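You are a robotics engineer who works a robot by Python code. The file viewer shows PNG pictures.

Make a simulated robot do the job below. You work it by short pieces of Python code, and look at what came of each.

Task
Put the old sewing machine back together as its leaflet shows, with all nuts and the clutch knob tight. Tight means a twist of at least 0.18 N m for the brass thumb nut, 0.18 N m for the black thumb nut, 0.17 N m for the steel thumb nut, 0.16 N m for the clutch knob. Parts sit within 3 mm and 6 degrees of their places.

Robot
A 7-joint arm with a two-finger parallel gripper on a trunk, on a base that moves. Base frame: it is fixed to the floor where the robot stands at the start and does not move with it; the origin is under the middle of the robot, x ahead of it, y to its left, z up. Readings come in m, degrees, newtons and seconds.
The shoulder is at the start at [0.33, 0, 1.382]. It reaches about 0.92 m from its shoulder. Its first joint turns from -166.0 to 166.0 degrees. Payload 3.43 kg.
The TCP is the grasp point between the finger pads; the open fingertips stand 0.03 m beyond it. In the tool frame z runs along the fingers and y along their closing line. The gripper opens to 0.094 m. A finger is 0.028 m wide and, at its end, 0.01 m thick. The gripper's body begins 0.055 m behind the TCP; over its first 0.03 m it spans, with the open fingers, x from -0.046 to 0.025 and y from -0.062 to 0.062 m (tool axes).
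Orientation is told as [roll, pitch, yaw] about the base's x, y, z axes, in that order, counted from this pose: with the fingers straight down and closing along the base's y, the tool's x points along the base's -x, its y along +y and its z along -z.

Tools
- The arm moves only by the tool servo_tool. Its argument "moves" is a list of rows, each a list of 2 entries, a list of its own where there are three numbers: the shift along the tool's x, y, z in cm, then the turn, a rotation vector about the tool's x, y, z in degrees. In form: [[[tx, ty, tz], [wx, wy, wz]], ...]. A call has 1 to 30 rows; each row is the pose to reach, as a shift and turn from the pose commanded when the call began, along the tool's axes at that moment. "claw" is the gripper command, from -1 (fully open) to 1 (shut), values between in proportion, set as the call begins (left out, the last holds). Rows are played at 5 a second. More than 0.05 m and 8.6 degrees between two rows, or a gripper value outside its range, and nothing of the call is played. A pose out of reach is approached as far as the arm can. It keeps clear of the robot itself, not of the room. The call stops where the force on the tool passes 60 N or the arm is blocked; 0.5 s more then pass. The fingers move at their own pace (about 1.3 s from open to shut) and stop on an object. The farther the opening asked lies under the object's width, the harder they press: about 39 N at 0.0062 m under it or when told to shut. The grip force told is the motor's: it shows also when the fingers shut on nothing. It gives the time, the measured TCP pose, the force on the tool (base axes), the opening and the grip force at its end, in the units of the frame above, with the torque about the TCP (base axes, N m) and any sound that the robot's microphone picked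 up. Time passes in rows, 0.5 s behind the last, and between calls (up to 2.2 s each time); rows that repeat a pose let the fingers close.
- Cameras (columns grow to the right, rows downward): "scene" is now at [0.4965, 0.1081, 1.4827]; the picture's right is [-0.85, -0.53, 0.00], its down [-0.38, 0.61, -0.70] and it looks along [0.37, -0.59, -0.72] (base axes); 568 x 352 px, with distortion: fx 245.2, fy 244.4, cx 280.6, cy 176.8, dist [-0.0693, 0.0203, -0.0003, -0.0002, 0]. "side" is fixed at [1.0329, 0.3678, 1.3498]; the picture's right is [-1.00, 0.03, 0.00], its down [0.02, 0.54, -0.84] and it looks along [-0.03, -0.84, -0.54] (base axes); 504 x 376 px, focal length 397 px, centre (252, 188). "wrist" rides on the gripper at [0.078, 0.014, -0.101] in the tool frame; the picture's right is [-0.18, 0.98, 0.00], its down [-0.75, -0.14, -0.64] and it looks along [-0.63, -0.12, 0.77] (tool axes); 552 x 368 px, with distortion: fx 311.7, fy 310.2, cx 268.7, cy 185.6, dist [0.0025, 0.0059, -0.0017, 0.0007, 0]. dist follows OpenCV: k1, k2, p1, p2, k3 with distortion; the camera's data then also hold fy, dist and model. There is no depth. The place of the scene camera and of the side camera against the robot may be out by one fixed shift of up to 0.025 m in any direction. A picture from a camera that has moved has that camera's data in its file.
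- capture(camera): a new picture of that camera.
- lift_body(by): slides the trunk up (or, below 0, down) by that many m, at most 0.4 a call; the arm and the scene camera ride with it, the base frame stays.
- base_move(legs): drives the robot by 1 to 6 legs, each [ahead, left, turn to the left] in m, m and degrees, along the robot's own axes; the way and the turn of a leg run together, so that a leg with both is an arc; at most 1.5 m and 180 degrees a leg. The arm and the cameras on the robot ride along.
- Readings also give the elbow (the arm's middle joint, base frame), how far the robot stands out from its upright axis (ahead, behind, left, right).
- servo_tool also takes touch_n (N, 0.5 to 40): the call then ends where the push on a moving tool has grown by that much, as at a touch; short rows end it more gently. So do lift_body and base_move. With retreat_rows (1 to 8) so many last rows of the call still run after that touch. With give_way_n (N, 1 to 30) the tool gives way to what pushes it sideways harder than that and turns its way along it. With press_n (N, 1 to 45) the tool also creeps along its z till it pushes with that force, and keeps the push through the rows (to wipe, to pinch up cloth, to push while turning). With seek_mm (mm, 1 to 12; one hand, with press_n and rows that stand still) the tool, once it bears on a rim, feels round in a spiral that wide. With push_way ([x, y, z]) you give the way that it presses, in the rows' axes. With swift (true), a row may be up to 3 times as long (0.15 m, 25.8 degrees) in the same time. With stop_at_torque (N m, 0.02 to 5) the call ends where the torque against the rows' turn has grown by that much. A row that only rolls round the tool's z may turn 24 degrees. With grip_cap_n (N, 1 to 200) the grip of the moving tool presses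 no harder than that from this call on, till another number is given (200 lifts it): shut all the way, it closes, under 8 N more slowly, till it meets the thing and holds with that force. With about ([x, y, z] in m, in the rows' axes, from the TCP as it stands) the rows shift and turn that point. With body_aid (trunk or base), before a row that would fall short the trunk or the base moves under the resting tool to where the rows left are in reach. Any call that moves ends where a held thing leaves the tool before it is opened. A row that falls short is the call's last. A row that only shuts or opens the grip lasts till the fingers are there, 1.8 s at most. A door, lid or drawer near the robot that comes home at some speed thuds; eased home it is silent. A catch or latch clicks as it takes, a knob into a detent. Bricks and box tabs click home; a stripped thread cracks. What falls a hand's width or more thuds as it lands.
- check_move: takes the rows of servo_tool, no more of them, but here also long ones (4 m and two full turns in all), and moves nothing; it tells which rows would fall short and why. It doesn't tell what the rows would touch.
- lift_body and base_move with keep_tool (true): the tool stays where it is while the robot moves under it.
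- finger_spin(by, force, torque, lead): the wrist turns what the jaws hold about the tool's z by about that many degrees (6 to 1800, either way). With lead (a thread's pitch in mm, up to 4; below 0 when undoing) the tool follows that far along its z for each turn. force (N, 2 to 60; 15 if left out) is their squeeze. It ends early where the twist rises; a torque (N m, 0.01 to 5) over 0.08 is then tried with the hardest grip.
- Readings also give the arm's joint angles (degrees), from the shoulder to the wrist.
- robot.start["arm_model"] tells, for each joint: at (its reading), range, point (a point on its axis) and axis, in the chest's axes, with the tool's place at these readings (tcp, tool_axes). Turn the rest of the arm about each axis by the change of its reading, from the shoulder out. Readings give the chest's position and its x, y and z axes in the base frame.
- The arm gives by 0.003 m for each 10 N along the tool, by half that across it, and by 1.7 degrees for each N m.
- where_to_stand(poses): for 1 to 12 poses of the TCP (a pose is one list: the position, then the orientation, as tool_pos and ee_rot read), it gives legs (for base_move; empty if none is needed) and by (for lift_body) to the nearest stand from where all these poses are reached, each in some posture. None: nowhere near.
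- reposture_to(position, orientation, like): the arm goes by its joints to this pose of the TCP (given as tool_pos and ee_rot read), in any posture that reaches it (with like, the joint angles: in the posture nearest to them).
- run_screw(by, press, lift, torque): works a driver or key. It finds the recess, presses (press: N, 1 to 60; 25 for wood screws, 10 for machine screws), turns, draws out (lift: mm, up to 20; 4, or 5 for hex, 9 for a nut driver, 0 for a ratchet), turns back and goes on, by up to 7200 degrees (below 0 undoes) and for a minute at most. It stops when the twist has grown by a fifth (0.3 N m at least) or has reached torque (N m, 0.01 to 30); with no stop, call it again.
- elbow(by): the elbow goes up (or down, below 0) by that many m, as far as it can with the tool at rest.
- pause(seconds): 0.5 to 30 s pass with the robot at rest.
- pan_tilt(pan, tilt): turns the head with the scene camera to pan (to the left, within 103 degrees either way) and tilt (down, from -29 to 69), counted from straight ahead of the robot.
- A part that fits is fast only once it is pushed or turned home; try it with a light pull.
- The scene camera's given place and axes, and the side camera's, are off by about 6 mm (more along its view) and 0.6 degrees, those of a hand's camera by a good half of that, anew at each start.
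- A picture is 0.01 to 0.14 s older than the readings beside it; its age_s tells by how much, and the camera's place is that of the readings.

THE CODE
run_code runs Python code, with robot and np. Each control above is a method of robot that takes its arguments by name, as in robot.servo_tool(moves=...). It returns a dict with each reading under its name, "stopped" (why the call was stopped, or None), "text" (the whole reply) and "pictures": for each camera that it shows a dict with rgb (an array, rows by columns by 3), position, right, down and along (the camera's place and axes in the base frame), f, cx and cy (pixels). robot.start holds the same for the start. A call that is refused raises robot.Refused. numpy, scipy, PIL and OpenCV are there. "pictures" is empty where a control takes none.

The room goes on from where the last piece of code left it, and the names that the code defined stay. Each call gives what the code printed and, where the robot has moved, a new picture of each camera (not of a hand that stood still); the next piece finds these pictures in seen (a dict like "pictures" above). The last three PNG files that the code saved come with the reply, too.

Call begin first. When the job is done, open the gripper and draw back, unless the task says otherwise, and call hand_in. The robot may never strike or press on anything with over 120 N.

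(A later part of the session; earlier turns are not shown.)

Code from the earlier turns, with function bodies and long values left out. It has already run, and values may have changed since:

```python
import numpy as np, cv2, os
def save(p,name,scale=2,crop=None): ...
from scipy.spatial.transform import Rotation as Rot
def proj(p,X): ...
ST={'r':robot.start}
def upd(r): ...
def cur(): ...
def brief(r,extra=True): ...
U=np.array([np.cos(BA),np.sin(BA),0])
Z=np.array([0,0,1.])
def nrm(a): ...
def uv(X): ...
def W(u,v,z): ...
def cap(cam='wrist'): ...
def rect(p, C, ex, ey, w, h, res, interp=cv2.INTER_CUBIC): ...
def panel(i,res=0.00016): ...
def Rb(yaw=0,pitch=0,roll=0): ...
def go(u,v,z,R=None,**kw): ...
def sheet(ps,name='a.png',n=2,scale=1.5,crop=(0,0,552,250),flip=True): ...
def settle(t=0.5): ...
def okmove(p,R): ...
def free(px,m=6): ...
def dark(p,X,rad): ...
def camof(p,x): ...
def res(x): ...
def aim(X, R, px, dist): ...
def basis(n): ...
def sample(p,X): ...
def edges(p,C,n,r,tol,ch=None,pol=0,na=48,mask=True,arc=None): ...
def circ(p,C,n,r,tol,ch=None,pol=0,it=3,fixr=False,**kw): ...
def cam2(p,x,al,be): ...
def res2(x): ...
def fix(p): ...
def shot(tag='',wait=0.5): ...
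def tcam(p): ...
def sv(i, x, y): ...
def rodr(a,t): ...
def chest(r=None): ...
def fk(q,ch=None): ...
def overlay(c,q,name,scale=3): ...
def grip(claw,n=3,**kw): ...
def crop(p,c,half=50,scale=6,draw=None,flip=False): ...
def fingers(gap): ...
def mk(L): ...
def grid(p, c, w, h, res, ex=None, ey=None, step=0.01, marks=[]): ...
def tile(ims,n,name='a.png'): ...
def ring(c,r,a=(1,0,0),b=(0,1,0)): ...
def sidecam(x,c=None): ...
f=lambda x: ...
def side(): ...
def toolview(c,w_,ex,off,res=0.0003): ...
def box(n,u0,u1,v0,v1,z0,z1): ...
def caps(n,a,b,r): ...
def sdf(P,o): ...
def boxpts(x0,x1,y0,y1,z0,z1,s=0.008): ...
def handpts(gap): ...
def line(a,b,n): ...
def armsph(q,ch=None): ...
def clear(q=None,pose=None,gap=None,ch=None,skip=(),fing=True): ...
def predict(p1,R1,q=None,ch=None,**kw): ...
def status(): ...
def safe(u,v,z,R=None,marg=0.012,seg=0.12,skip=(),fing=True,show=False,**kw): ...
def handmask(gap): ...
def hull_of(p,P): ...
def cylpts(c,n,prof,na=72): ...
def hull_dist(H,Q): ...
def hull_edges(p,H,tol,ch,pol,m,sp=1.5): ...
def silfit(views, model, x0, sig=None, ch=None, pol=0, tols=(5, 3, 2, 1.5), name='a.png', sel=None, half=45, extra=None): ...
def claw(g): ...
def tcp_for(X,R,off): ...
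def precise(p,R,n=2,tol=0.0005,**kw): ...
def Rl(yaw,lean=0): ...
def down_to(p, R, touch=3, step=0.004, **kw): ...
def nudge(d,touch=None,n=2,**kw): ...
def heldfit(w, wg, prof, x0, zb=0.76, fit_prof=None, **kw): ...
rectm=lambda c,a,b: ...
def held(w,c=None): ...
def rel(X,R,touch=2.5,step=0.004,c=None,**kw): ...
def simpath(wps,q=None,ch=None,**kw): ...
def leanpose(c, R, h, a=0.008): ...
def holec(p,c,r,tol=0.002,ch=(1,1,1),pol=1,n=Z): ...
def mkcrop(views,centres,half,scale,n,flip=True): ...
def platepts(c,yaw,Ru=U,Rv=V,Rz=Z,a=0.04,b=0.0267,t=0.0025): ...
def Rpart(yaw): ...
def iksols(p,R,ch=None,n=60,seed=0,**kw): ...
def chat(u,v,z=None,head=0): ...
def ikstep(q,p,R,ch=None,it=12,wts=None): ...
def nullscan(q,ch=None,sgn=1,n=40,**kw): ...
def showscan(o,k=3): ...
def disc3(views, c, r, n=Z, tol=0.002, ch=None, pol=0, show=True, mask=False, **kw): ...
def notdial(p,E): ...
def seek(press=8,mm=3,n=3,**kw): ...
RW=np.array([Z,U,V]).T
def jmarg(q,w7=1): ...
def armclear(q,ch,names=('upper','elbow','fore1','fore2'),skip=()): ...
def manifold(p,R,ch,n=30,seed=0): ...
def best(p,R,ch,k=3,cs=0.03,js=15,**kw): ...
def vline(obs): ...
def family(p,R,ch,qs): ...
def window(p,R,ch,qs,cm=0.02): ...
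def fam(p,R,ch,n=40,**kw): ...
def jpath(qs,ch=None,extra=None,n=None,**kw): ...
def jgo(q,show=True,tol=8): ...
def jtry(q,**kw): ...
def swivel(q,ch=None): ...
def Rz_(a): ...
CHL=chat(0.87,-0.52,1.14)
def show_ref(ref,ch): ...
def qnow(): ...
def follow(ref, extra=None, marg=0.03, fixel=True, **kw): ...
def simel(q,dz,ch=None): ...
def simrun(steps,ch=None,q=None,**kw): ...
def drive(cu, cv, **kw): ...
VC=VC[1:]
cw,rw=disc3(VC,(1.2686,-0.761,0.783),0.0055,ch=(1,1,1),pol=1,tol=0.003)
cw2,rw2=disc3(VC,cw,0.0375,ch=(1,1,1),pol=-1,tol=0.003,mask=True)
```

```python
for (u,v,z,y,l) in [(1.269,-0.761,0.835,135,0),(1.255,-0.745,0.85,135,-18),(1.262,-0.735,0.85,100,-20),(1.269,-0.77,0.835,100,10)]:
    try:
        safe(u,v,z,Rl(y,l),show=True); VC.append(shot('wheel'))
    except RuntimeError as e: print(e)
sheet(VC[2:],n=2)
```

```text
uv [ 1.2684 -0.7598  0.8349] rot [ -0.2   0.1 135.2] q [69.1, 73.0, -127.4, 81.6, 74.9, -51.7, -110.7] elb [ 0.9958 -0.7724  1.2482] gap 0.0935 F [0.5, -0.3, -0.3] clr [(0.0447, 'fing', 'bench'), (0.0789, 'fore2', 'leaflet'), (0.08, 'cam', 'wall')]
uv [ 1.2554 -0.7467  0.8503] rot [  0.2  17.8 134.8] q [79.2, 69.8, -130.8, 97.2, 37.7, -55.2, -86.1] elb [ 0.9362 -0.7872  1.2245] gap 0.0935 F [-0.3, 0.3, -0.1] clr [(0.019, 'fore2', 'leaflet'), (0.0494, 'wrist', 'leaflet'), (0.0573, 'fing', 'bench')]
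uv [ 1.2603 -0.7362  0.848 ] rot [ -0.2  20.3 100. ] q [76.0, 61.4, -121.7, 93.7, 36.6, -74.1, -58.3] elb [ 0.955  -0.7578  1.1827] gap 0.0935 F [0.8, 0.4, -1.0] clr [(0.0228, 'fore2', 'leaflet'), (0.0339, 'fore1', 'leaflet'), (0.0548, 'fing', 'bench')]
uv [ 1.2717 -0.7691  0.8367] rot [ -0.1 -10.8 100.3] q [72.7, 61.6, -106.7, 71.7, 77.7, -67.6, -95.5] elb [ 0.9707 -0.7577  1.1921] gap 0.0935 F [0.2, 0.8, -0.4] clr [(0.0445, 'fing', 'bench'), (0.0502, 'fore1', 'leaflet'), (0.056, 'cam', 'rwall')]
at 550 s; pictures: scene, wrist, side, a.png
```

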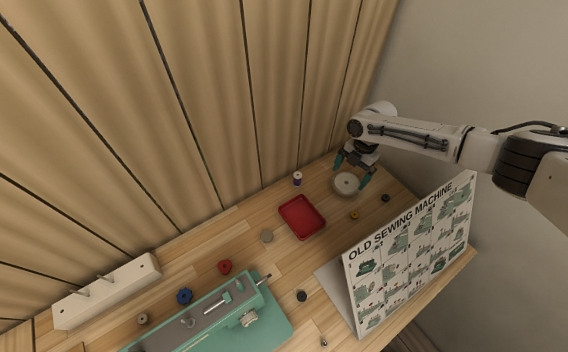

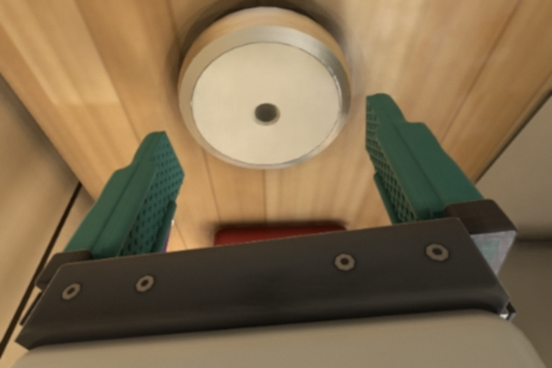

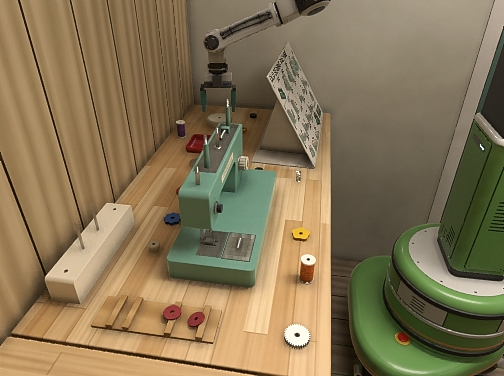

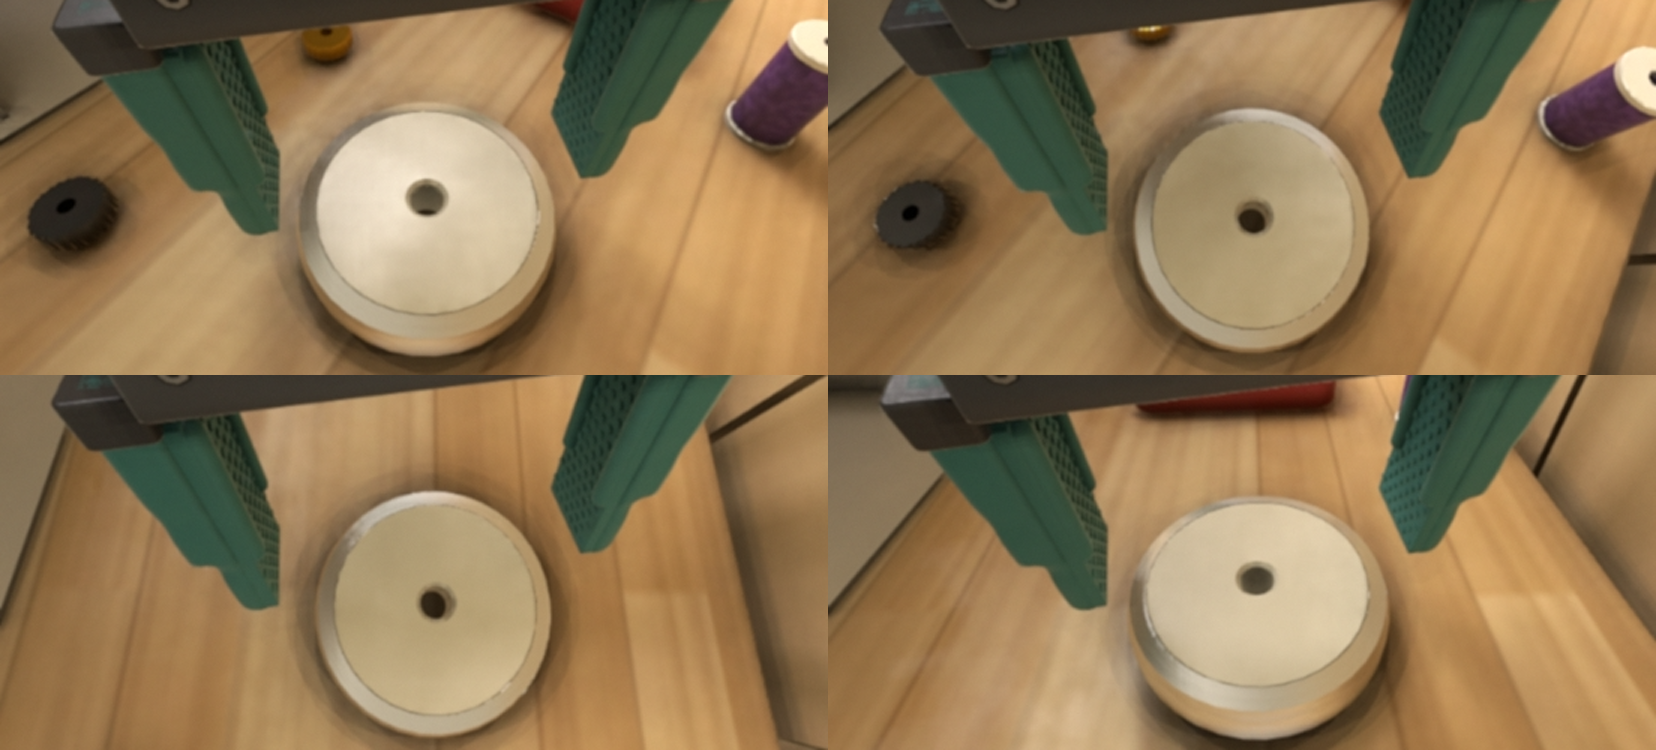

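```python
cw,rw=disc3(VC,(1.2694,-0.7617,0.785),0.007,ch=(1,1,1),pol=1,tol=0.002)
cw2,rw2=disc3([VC[i] for i in (0,1,2,5)],cw,0.0385,ch=(1,1,1),pol=-1,tol=0.002,mask=True)
xw=silfit(VC[1:],lambda x:cylpts(W(x[0],x[1],0.76),Z,[(x[2]-0.006,0),(x[2],x[3]),(x[2],x[4]),(0.0385,cw[2]-0.76)]),[cw[0],cw[1],0.047,0.005,0.019],sig=[.01,.01,.01,.003,.003],tols=(3,2,1.5),half=100)
```

```text
disc [ 1.2692 -0.7621  0.7866] 0.0067 med 0.32
disc [ 1.2695 -0.761   0.7847] 0.0391 med 0.25
fit [ 1.2697 -0.7613  0.0471  0.0063  0.0192] med px 0.74 [337, 356, 330, 336, 350]
at 550 s; pictures: a.png
```

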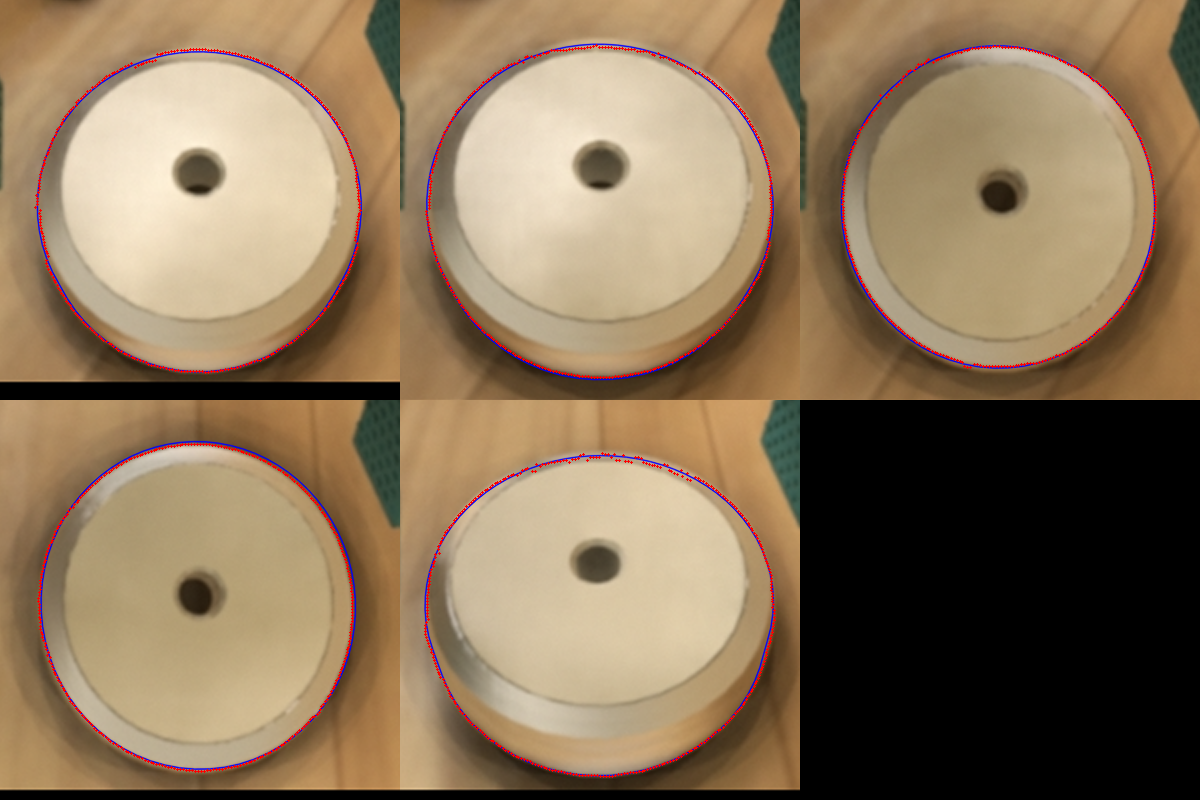

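```python
R=Rl(135); cw=np.array([1.2695,-0.7612])
safe(cw[0],cw[1],0.84,R); upd(robot.elbow(by=0.05)); status(); w=shot('p')
r=down_to(W(cw[0],cw[1],0.823),R,step=0.006,claw=-1); w=shot('p'); c1=holec(w,(cw[0],cw[1],0.785),0.007); print(uv(w['T']))
r=down_to(W(c1[0],c1[1],0.818),R,step=0.003); w=shot('p'); c1=holec(w,(cw[0],cw[1],0.785),0.007); print(uv(w['T']),w['R'].T@(W(*c1)-w['T']))
r=down_to(W(c1[0],c1[1],0.7935),R,touch=5,step=0.001); brief(r); w2=shot('p'); c2=holec(w2,(cw[0],cw[1],0.785),0.007); print(uv(w2['T']),w2['R'].T@(W(*c2)-w2['T']),ST['r']['mean force'])
sheet([w,w2],n=2)
```

```text
uv [ 1.268  -0.7598  0.8392] rot [  0.1   0.  134.8] q [69.5, 74.3, -127.5, 83.6, 74.9, -52.4, -109.2] elb [ 0.9958 -0.7763  1.2505] gap 0.0935 F [-0.3, 0.2, 1.0] clr [(0.0491, 'fing', 'bench'), (0.0804, 'cam', 'wall'), (0.0818, 'fore2', 'leaflet')]
  hole [ 1.2693 -0.7619  0.785 ] 0.0074 0.14 48
[ 1.27   -0.7618  0.8228]
  hole [ 1.269 -0.762  0.785] 0.0073 0.1 48
[ 1.2688 -0.7618  0.8177] [ 0.0003 -0.0001  0.0327]
t 557.9 pos [1.1, -0.9931, 0.8139] rot [-0.1, 0.3, 124.0] F [-0.7, -0.6, 1.2] M [0.0, -0.03, -0.01] gap 0.0935 grip 0.1 stop stopped in row 7: the force on the tool changed by as much as was asked; the commanded pose now lies on the row's line, as far along as the tool got
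   q [68.6, 70.0, -126.2, 78.0, 73.6, -51.9, -112.4] elbow [0.8322, -0.941, 1.232]
   | joints allow a turn about the tool's z of: [310.0, -60.0]
   | stopped in row 7: the force on the tool changed by as much as was asked; the commanded pose now lies on the row's line, as far along as the tool got
  hole [ 1.2695 -0.7624  0.785 ] 0.0074 0.13 48
[ 1.2694 -0.7625  0.814 ] [-0.0001 -0.0001  0.029 ] [-0.41, -0.55, 0.5]
at 558 s; pictures: scene, wrist, side, a.png
```

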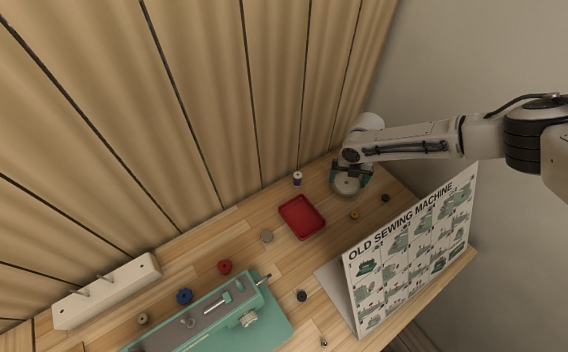

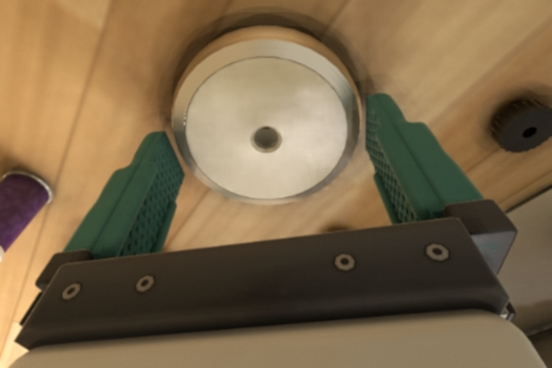

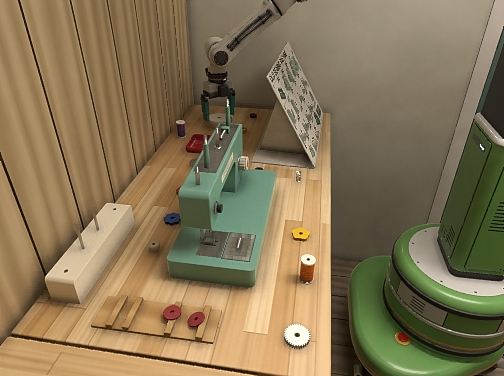

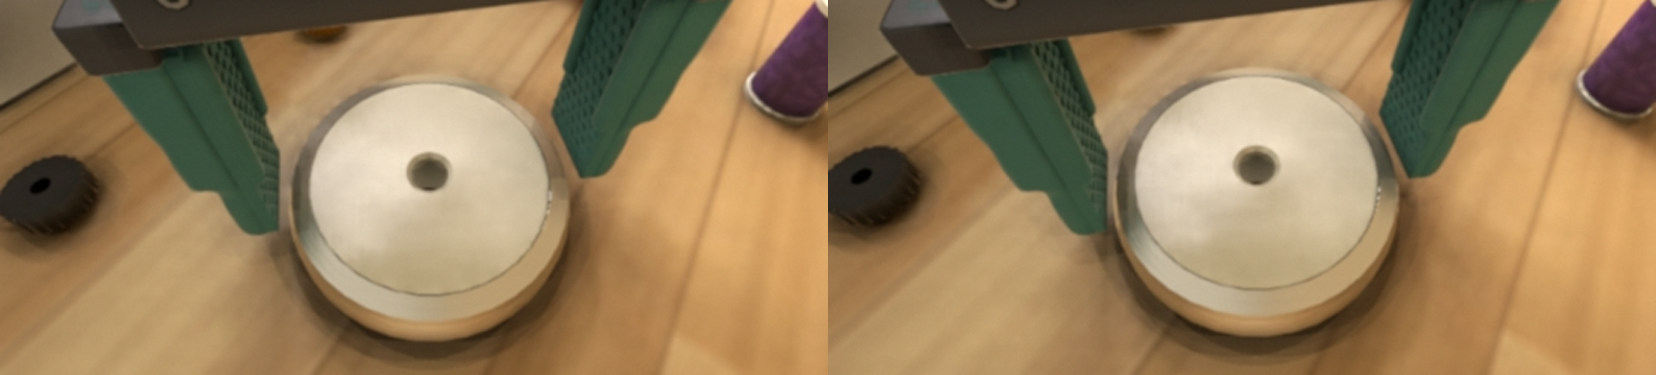

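```python
r=nudge((0,0,0.003)); r=grip(claw(0.088),n=3,grip_cap_n=200); r=grip(-1,n=5); brief(r,0)
def wrench(n=3):
    F=[];M=[]
    for i in range(n):
        r=settle(0.5); F.append(r['mean force']); M.append(r['moment'])
    return np.mean(F,0),np.mean(M,0)
F0_,M0_=wrench(); R_=cur()[1]
r=nudge((0,0,-0.006),n=8); F1_,M1_=wrench(); w=shot('p'); print(uv(w['T']),'F',R_.T@(F1_-F0_),'M',R_.T@(M1_-M0_),ST['r']['finger_gap']); c2=holec(w,(cw[0],cw[1],0.785),0.007); print(w['R'].T@(W(*c2)-w['T']))
```

```text
t 561.6 pos [1.0982, -0.9915, 0.8176] rot [0.0, 0.2, 124.0] F [-0.4, -1.3, -0.3] M [-0.01, 0.02, -0.03] gap 0.094 grip 0.0 stop None
[ 1.2698 -0.7619  0.8138] F [-1.6172  1.6895 -5.999 ] M [ 0.2355 -0.0625 -0.1025] 0.0936
  hole [ 1.2697 -0.7616  0.785 ] 0.0074 0.16 48
[-0.0003  0.0001  0.0288]
at 567 s; pictures: scene, wrist, side
```

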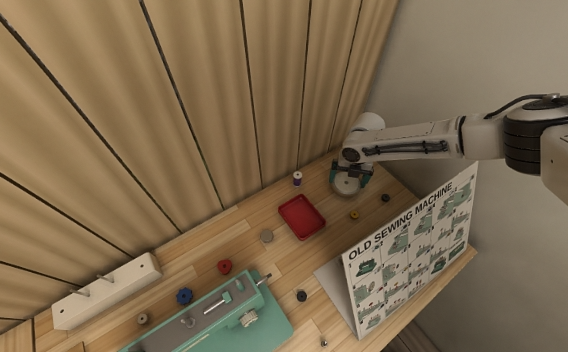

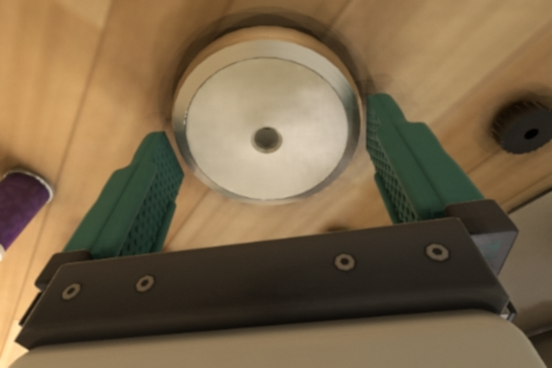

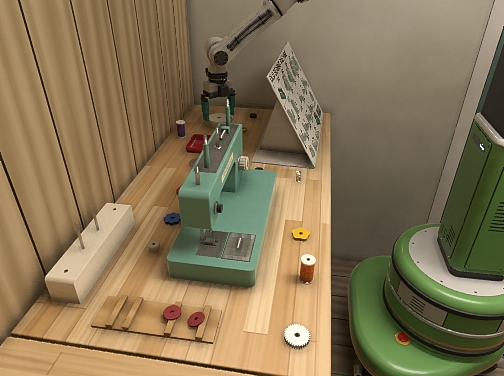

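```python
def tn(d,touch=None,n=2,**kw):
    rows=[[list(np.array(d)*100*min(1,i/max(1,n-1))),[0,0,0]] for i in range(1,n+1)]
    if touch: kw['touch_n']=touch
    return upd(robot.servo_tool(moves=rows,**kw))
def probe(dy):
    tn((0,0,-0.004),n=3); tn((0,dy,0),n=3); F0_,M0_=wrench(2); R_=cur()[1]
    tn((0,0,0.0045),n=7); F1_,M1_=wrench(3); w=shot('p',0); F=R_.T@(F1_-F0_); M=R_.T@(M1_-M0_)
    c2=holec(w,(cw[0],cw[1],0.785),0.007); print(uv(w['T']),'F',F,'M',M,'y',(M[0]+0.03*F[1])/F[2],'gap',ST['r']['finger_gap'],'wheel in tool',w['R'].T@(W(*c2)-w['T']))
probe(-0.0008)
```

```text
hole [ 1.2689 -0.7616  0.785 ] 0.0074 0.12 48
[ 1.2695 -0.761   0.8138] F [-3.4072 -1.2592 -8.8576] M [-0.3631 -0.0879  0.1177] y 0.04525372053172463 gap 0.094 wheel in tool [-0.      0.0006  0.0289]
at 572 s; pictures: scene, wrist, side
```

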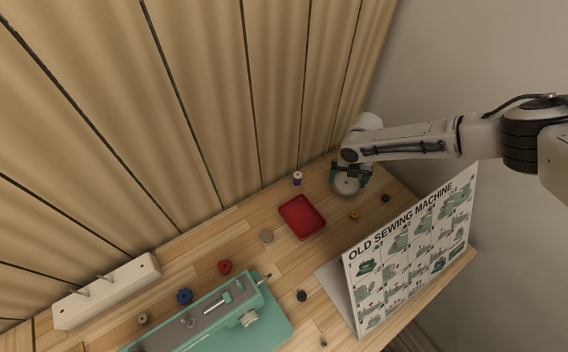

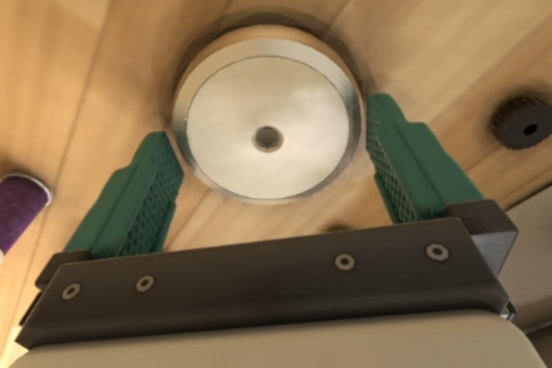

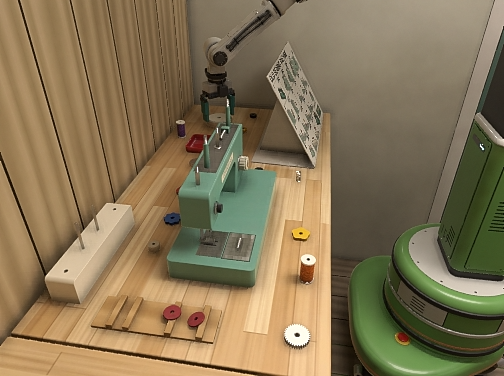

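```python
tn((0,0,-0.006),n=3); w=shot('p'); c2=holec(w,(cw[0],cw[1],0.784),0.007); cw=c2[:2]
P1=W(cw[0],cw[1],0.82)+R[:,0]*0.028
r=down_to(P1,R,step=0.006); w=shot('p'); c2=holec(w,(cw[0],cw[1],0.784),0.007); print(w['R'].T@(W(*c2)-w['T']))
P1=W(c2[0],c2[1],0.7925)+R[:,0]*0.028
r=down_to(P1,R,touch=3,step=0.002); brief(r,0); w=shot('p'); c2=holec(w,(cw[0],cw[1],0.784),0.007); print(uv(w['T']),w['R'].T@(W(*c2)-w['T']))
```

```text
hole [ 1.2699 -0.7615  0.784 ] 0.0074 0.13 48
  hole [ 1.2688 -0.7611  0.784 ] 0.0075 0.13 48
[-0.0287  0.0005  0.0361]
t 579.0 pos [1.1137, -1.014, 0.7924] rot [-0.1, 0.1, 124.0] F [0.9, -0.3, -0.8] M [0.02, 0.03, 0.01] gap 0.0939 grip 0.0 stop None
  hole [ 1.2693 -0.7615  0.784 ] 0.0075 0.12 48
[ 1.2875 -0.7809  0.7929] [-0.0267 -0.001   0.0089]
at 579 s; pictures: scene, wrist, side
```

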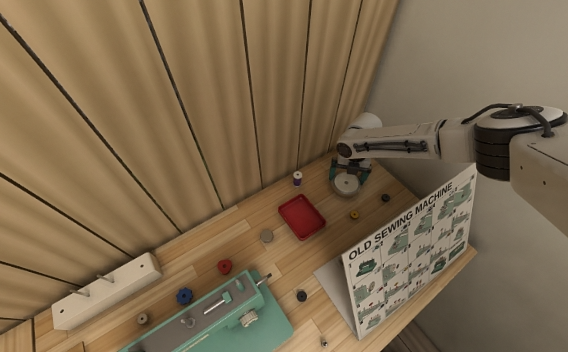

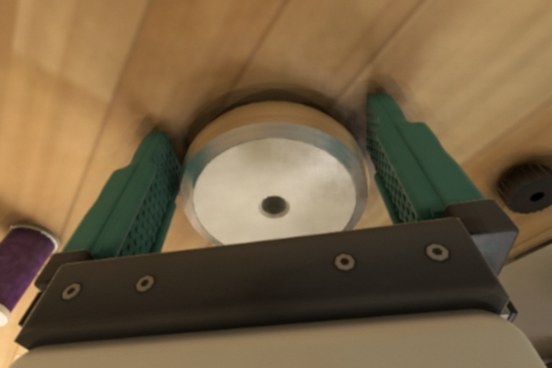

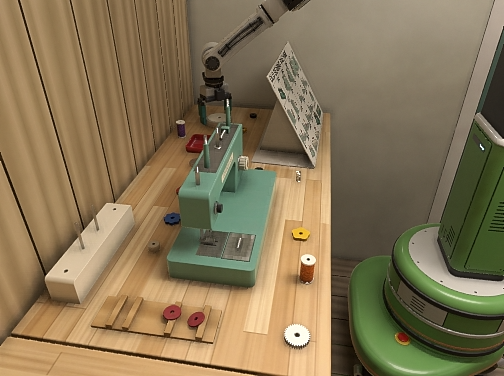

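```python
o=w['R'].T@(W(*c2)-w['T'])
for i in range(5):
    r=tn((-0.0045,o[1]*0.8,0),n=5,touch=6); w=shot('p'); c2=holec(w,c2,0.007,tol=0.003); o=w['R'].T@(W(*c2)-w['T']); print(uv(w['T']),o,w['R'].T@ST['r']['mean force'],r['stopped'],w['gap'])
    if np.linalg.norm(c2[:2]-cw)>0.004 or r['stopped']: break
```

```text
hole [ 1.2693 -0.761   0.784 ] 0.0075 0.11 48
[ 1.2859 -0.7766  0.7926] [-0.0228  0.0007  0.0086] [-0.1231 -0.2644 -0.2299] None 0.0939
  hole [ 1.2694 -0.7625  0.784 ] 0.0075 0.09 48
[ 1.2827 -0.7755  0.7917] [-0.0186  0.0002  0.0076] [-0.0393  0.058   0.0599] None 0.0939
  hole [ 1.2701 -0.7618  0.784 ] 0.0061 0.05 48
[ 1.2794 -0.7711  0.7925] [-0.0132  0.0001  0.0085] [-0.2111 -1.0827 -0.0493] None 0.0939
  hole [ 1.2674 -0.7626  0.784 ] 0.0061 0.07 48
[ 1.2742 -0.7691  0.7924] [-0.0095  0.0003  0.0084] [ 0.3731 -0.6051 -0.189 ] None 0.0939
  hole [ 1.2672 -0.7616  0.784 ] 0.0074 0.15 48
[ 1.2723 -0.7664  0.7921] [-0.007   0.0003  0.0081] [ 0.274  -0.7081 -0.0088] None 0.0939
at 588 s; pictures: scene, wrist, side
```

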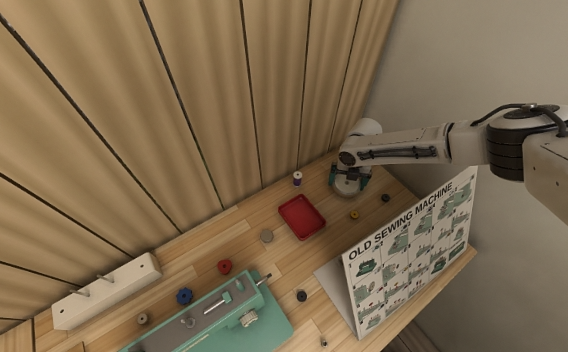

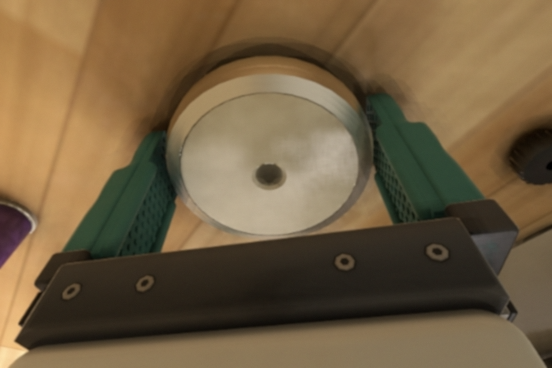

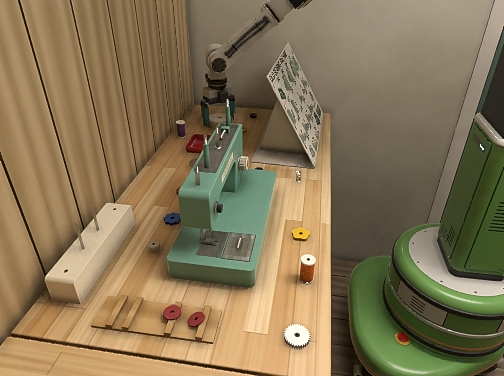

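```python
r=tn((-0.004,0.0002,-0.0005),n=5,touch=6); w=shot('p'); c2=holec(w,c2,0.0073,tol=0.003); print(w['R'].T@(W(*c2)-w['T']))
r=grip(1,n=6,grip_cap_n=45); brief(r,0); wg=shot('grip'); cg=holec(wg,c2,0.0073); print(uv(wg['T']))
HC=wg['R'].T@(W(cg[0],cg[1],0.76)-wg['T']); HN=wg['R'].T@Z; print(HC,HN)
r=nudge((0,0,0.04),n=8); wh=shot('held'); brief(ST['r'])
tile([crop(tcam(p),(268,150),115,3,[(cylpts(HC,HN,[(0.047,0.006)]),(255,0,0)),(cylpts(HC,HN,[(0.0391,0.024)]),(255,0,0)),(cylpts(HC,HN,[(0.0074,0.024)]),(255,0,0))],flip=True) for p in (wg,wh)],2)
```

```text
hole [ 1.2669 -0.7602  0.784 ] 0.0075 0.11 48
[-0.0025  0.0002  0.0085]
t 592.1 pos [1.0991, -0.9917, 0.7916] rot [0.0, 0.1, 124.0] F [-3.7, 0.9, 4.7] M [0.12, -0.3, 0.09] gap 0.0934 grip 38.4 stop None
  hole [ 1.2671 -0.7602  0.784 ] 0.0075 0.12 48
[ 1.2691 -0.762   0.7922]
[-0.0027  0.0002  0.0322] [ 0.0011 -0.0013 -1.    ]
t 595.1 pos [1.0985, -0.9917, 0.8311] rot [0.0, 0.1, 124.0] F [-0.2, 0.0, -5.0] M [-0.01, -0.03, 0.0] gap 0.0934 grip 38.6 stop None
   q [70.3, 71.4, -125.2, 81.4, 73.2, -53.9, -111.6] elbow [0.8205, -0.949, 1.2386]
   | mean force: [-0.14, 0.19, -4.43]
at 595 s; pictures: scene, wrist, side, a.png
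```

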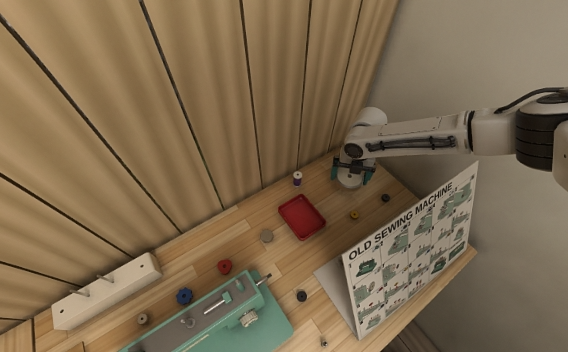

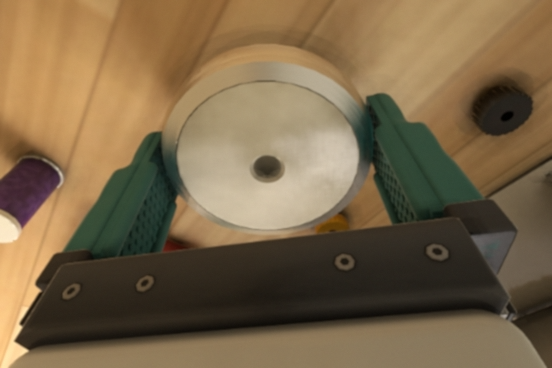

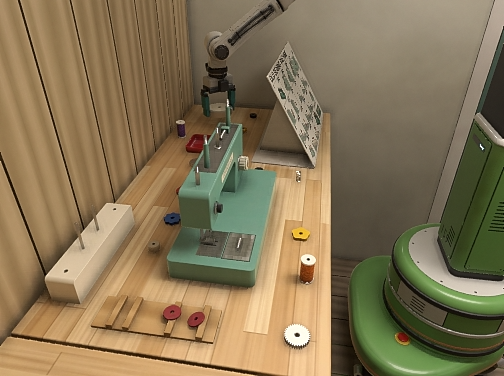

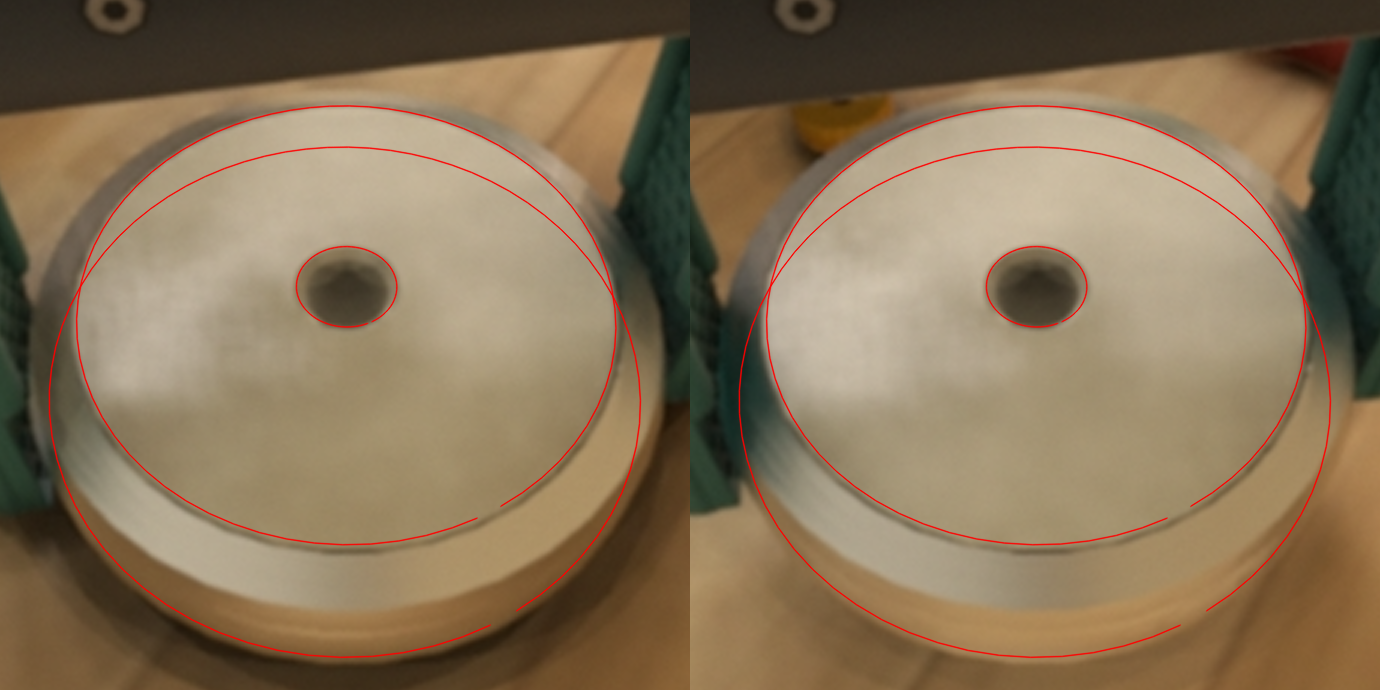

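```python
HC=np.array([-0.0023,0.0002,0.0322]); WP=cylpts(HC,HN,[(0.047,0),(0.047,0.024)],na=24)
safe(1.265,-0.72,0.92,Rl(135),step=0.025); safe(1.26,-0.58,1.02,Rl(150),step=0.025); safe(1.24,-0.50,1.105,Rl(170),show=True,step=0.025)
drive(0.60,-0.50); status()
QI,e=ikstep(np.array([55,103,-141,125,-133,-50,15.]),W(1.165,-0.44,0.9136),RW,CHL,it=50); print(np.round(QI),e,clear(QI,ch=CHL,gap=0.09)[:3],swivel(QI,CHL))
REF=[[54,100,-122,128,60,-55,-85],[52,100,-130,125,35,-45,-70],[52,101,-134,124,0,-38,-50],[53,102,-137,123,-40,-38,-30],[54,102,-139,122,-85,-42,-10],list(QI)]
show_ref(REF,None); print(jpath([qnow()]+REF,extra=WP))
```

```text
uv [ 1.2393 -0.5027  1.1074] rot [  0.1   0.  170. ] q [62.6, 98.1, -105.7, 134.3, 84.8, -73.1, -97.7] elb [ 1.0451 -0.7673  1.411 ] gap 0.0934 F [0.3, 0.1, -4.2] clr [(0.076, 'cam', 'wall'), (0.1055, 'elbow', 'rwall'), (0.1205, 'upper', 'rwall')]
drive None [0.1708, -0.5407, -11.2] [ 0.6018 -0.4985  1.3683] (0.0493, 'fing', 'leaflet')
uv [ 0.999  -0.5447  1.1069] rot [  0.1   0.  168.8] q [62.7, 98.1, -105.8, 134.3, 84.7, -73.1, -97.6] elb [ 0.8013 -0.8068  1.4101] gap 0.0934 F [-0.7, 0.2, -3.9] clr [(0.0648, 'elbow', 'rwall'), (0.0658, 'fing', 'leaflet'), (0.0798, 'upper', 'rwall')]
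[  54.  104. -142.  117. -136.  -56.   20.] 2.2329686552489992e-05 [(0.0265, 'fing', 'shaftW'), (0.0469, 'body', 'gus0'), (0.0615, 'neck', 'gus0')] -136.59348666571003
[  54  100 -122  128   60  -55  -85] tcp [ 1.0685 -0.525   1.0549] z [ 0.26  0.02 -0.97] x [ 0.95 -0.19  0.25] elb [ 0.8433 -0.7788  1.4134] -117
[  52  100 -130  125   35  -45  -70] tcp [ 1.1057 -0.509   1.0508] z [ 0.48  0.09 -0.87] x [ 0.87 -0.18  0.46] elb [ 0.8509 -0.7727  1.4093] -123
[  52  101 -134  124    0  -38  -50] tcp [ 1.1195 -0.4638  1.0933] z [ 0.69  0.28 -0.67] x [ 0.71 -0.1   0.69] elb [ 0.8493 -0.7735  1.4138] -127
[  53  102 -137  123  -40  -38  -30] tcp [ 1.0915 -0.4251  1.1363] z [ 0.76  0.51 -0.4 ] x [ 0.47 -0.    0.89] elb [ 0.843  -0.7782  1.4189] -131
[  54  102 -139  122  -85  -42  -10] tcp [ 1.0095 -0.3893  1.1582] z [ 0.57  0.81 -0.13] x [0.16 0.05 0.99] elb [ 0.8374 -0.783   1.418 ] -132
[  54.  104. -142.  117. -136.  -56.   20.] tcp [ 0.897  -0.4194  1.1419] z [ 0.  1. -0.] x [0. 0. 1.] elb [ 0.8347 -0.7836  1.427 ] -137
(-0.0046, 'fing', 'leaflet', [54.0, 100.0, -123.0, 128.0, 56.0, -54.0, -83.0])
at 602 s; pictures: scene, wrist, side
```

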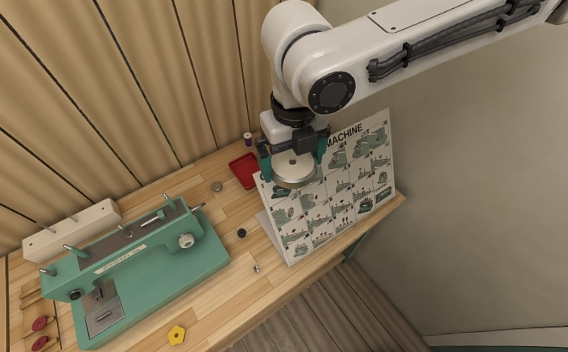

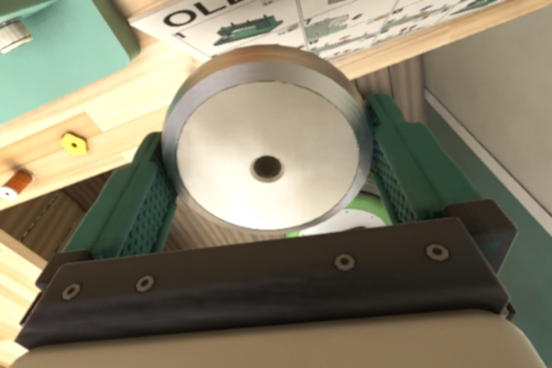

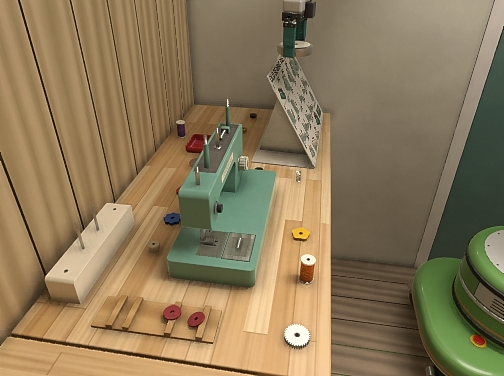

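```python
drive(0.41,-0.48); r=upd(robot.lift_body(by=0.03)); print(r['chest position'],r['trunk travel left (down, up)'])
print(jpath([qnow()]+REF,extra=WP))
follow(REF,extra=WP); status(); wh2=shot('held'); print(ST['r']['mean force'],ST['r']['moment'])
tile([crop(tcam(p),(268,150),115,3,[(cylpts(HC,HN,[(0.047,0.006)]),(255,0,0)),(cylpts(HC,HN,[(0.0391,0.024)]),(255,0,0)),(cylpts(HC,HN,[(0.0074,0.024)]),(255,0,0))]) for p in (wh,wh2)],2)
```

```text
drive None [-0.0135, -0.4847, -11.1] [ 0.4092 -0.478   1.3691] (0.0648, 'elbow', 'rwall')
[0.3111, -0.5493, 1.3982] [-0.594, 0.016]
(0.0842, 'elbow', 'rwall', [63.0, 98.0, -106.0, 134.0, 85.0, -73.0, -98.0])
  q [  53.7  100.2 -122.4  127.7   60.3  -54.6  -84.9] want [  54.  100. -122.  128.   60.  -55.  -85.] sw -117 (0.1171, 'elbow', 'rwall')
  q [  52.6   99.2 -129.3  125.3   34.7  -45.8  -70.7] want [  52.  100. -130.  125.   35.  -45.  -70.] sw -122 (0.1184, 'elbow', 'rwall')
  q [  52.4   99.8 -133.6  123.9    0.8  -38.5  -51.8] want [  52.  101. -134.  124.    0.  -38.  -50.] sw -126 (0.1195, 'elbow', 'rwall')
  q [  53.1  101.8 -136.9  122.6  -40.4  -37.6  -29.6] want [  53.  102. -137.  123.  -40.  -38.  -30.] sw -130 (0.115, 'elbow', 'rwall')
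  q [  54.2  102.  -138.8  122.2  -85.1  -41.9   -9.9] want [  54.  102. -139.  122.  -85.  -42.  -10.] sw -132 (0.1109, 'elbow', 'rwall')
  q [  56.4  102.4 -139.1  117.8 -138.9  -54.5   22.2] want [  54.  104. -142.  117. -136.  -56.   20.] sw -134 (0.1012, 'elbow', 'rwall')
uv [ 0.7054 -0.4002  1.1749] rot [ 65.   89.9 -25.2] q [56.4, 102.4, -139.1, 117.8, -138.9, -54.5, 22.2] elb [ 0.6341 -0.7721  1.4545] gap 0.0934 F [-0.5, 0.1, -4.1] clr [(0.1012, 'elbow', 'rwall'), (0.1162, 'upper', 'rwall'), (0.1212, 'fore1', 'rwall')]
[-0.56, 0.22, -4.87] [-0.09, 0.01, 0.03]
at 626 s; pictures: scene, wrist, side, a.png
```

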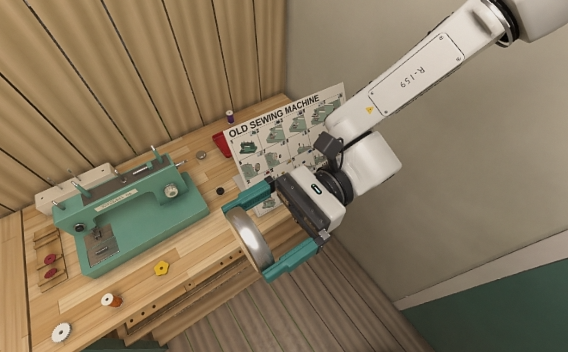

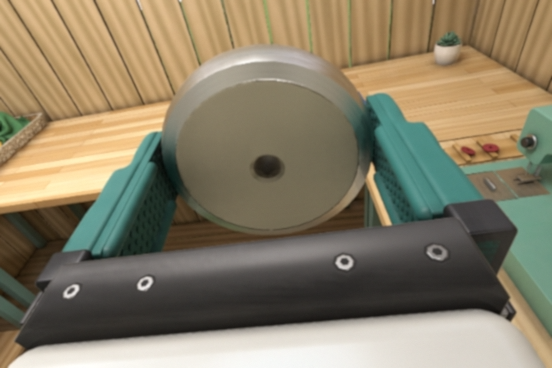

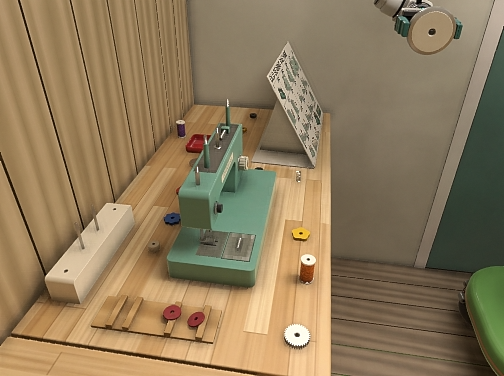

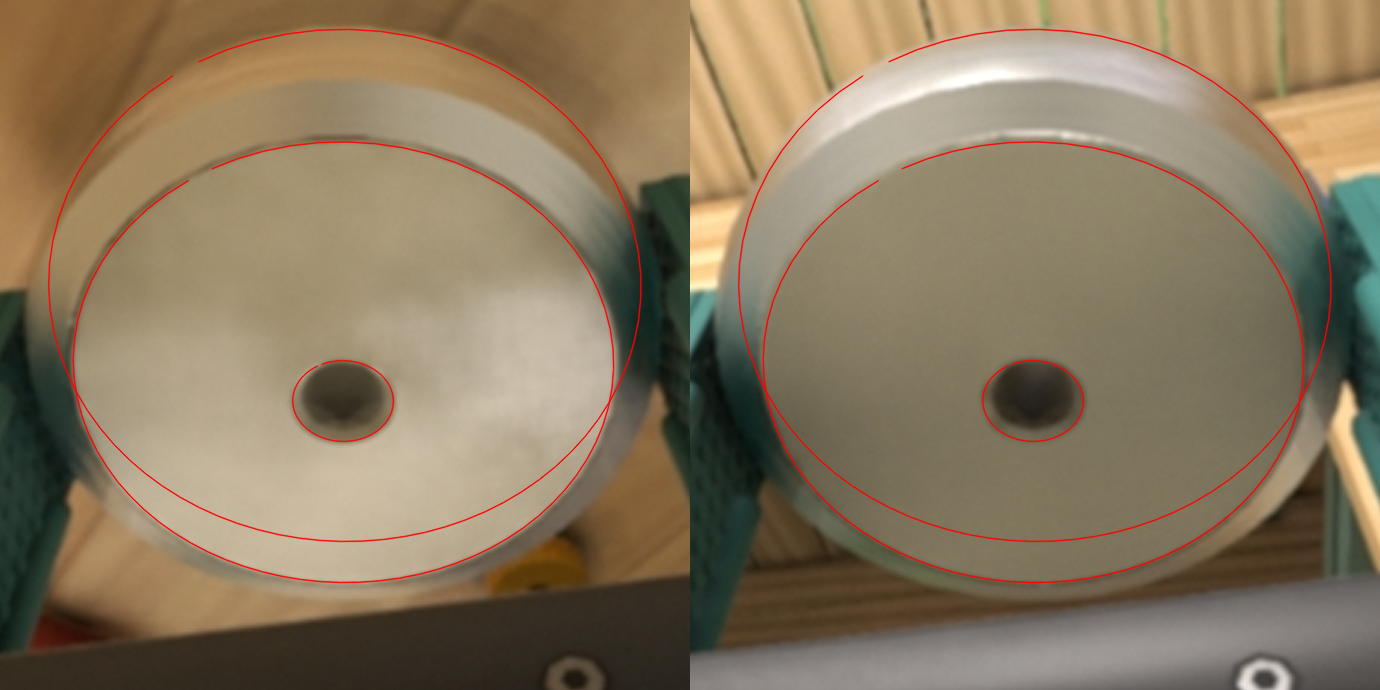

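```python
upd(robot.elbow(by=0.012)); status()
drive(0.87,-0.52); status(); w=shot('wheelnav')
def liftcheck(dz,extra=None,**kw):
    cp,cR=chest(); return min(jpath([qnow(),qnow()],ch=(cp+Z*dz*t,cR),extra=extra,n=1,**kw) for t in np.linspace(0,1,12))
print(held(w),np.degrees(Rot.from_matrix(RW.T@w['R']).as_rotvec())); print(liftcheck(0.9113-held(w)[2],WP))
```

```text
uv [ 0.7053 -0.4002  1.1747] rot [ 16.3  89.9 -73.9] q [52.6, 104.5, -143.3, 117.2, -134.3, -57.7, 18.0] elb [ 0.6498 -0.7608  1.4635] gap 0.0934 F [-0.4, -0.3, -4.3] clr [(0.1166, 'elbow', 'rwall'), (0.1316, 'upper', 'rwall'), (0.1366, 'fore1', 'rwall')]
drive None [0.4349, -0.6114, -11.4] [ 0.8733 -0.5226  1.4036] (0.077, 'elbow', 'rwall')
uv [ 1.1695 -0.444   1.1766] rot [ 22.6  89.8 -67.6] q [52.6, 104.5, -143.2, 117.2, -134.3, -57.6, 18.0] elb [ 1.1127 -0.8019  1.4662] gap 0.0934 F [0.1, 0.3, -4.6] clr [(0.0737, 'elbow', 'rwall'), (0.0887, 'upper', 'rwall'), (0.0937, 'fore1', 'rwall')]
[ 1.1708 -0.4107  1.174 ] [-0.2868 -0.2019 -0.0467]
(0.0251, 'held', 'shaftW', [53.0, 104.0, -143.0, 117.0, -134.0, -58.0, 18.0])
at 631 s; pictures: scene, wrist, side
```

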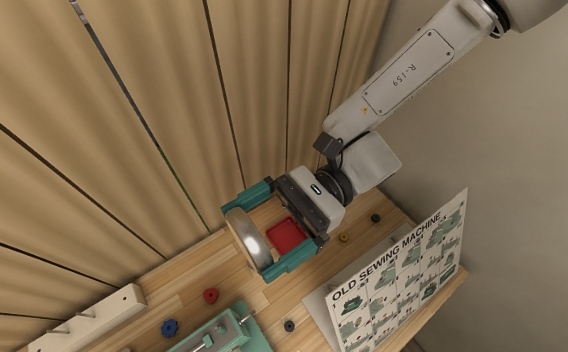

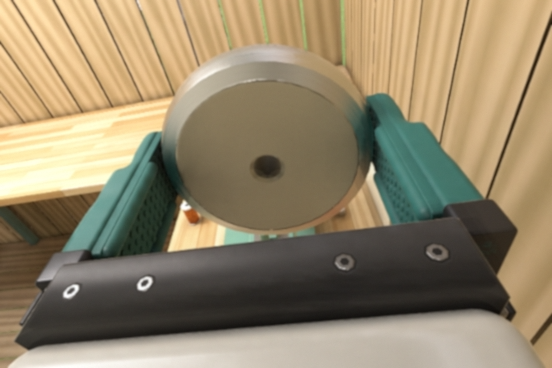

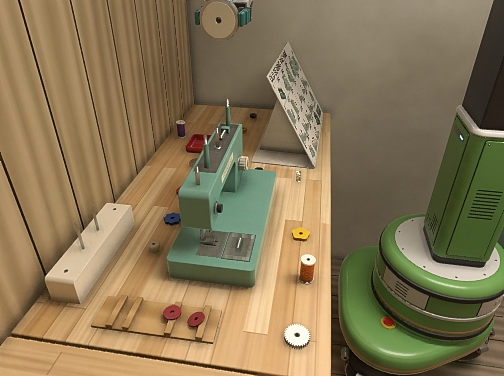

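```python
upd(robot.pan_tilt(pan=-50,tilt=68))
r=upd(robot.lift_body(by=-0.15,touch_n=6)); brief(r,0); status()
if not r['stopped']:
    w=shot('p'); r=upd(robot.lift_body(by=float(0.9113-held(w)[2]),touch_n=6)); brief(r,0); status(); w=shot('p'); print(held(w),r['chest position'])
save(cap('scene'),'a.png',3)
```

```text
t 642.5 pos [1.0634, -0.6589, 1.026] rot [20.0, 89.8, -81.3] F [0.2, -0.1, -4.7] M [-0.09, 0.03, -0.01] gap 0.0934 grip 38.1 stop None
uv [ 1.1701 -0.4427  1.026 ] rot [ 20.   89.8 -70.2] q [52.4, 104.2, -143.4, 117.0, -134.4, -57.6, 17.8] elb [ 1.1157 -0.806   1.3197] gap 0.0934 F [0.2, -0.1, -4.7] clr [(0.0353, 'fing', 'leaflet'), (0.0452, 'body', 'leaflet'), (0.0522, 'wrist', 'leaflet')]
t 650.6 pos [1.0637, -0.6586, 0.9145] rot [24.9, 90.0, -76.5] F [0.2, 0.9, -4.5] M [-0.07, 0.02, 0.0] gap 0.0934 grip 38.3 stop None
code115:5: UserWarning: Gimbal lock detected. Setting third angle to zero since it is not possible to uniquely determine all angles.
  w=shot('p'); r=upd(robot.lift_body(by=float(0.9113-held(w)[2]),touch_n=6)); brief(r,0); status(); w=shot('p'); print(held(w),r['chest position'])
uv [ 1.1703 -0.4423  0.9145] rot [101.4  90.   11.1] q [52.5, 105.0, -143.3, 117.4, -134.0, -57.9, 18.0] elb [ 1.115  -0.7981  1.2052] gap 0.0934 F [0.2, 0.9, -4.5] clr [(0.0272, 'fing', 'shaftW'), (0.0504, 'body', 'gus0'), (0.0657, 'neck', 'gus0')]
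[ 1.1708 -0.4105  0.9117] [0.7579, -0.6806, 1.1374]
at 651 s; pictures: scene, wrist, side, a.png
```

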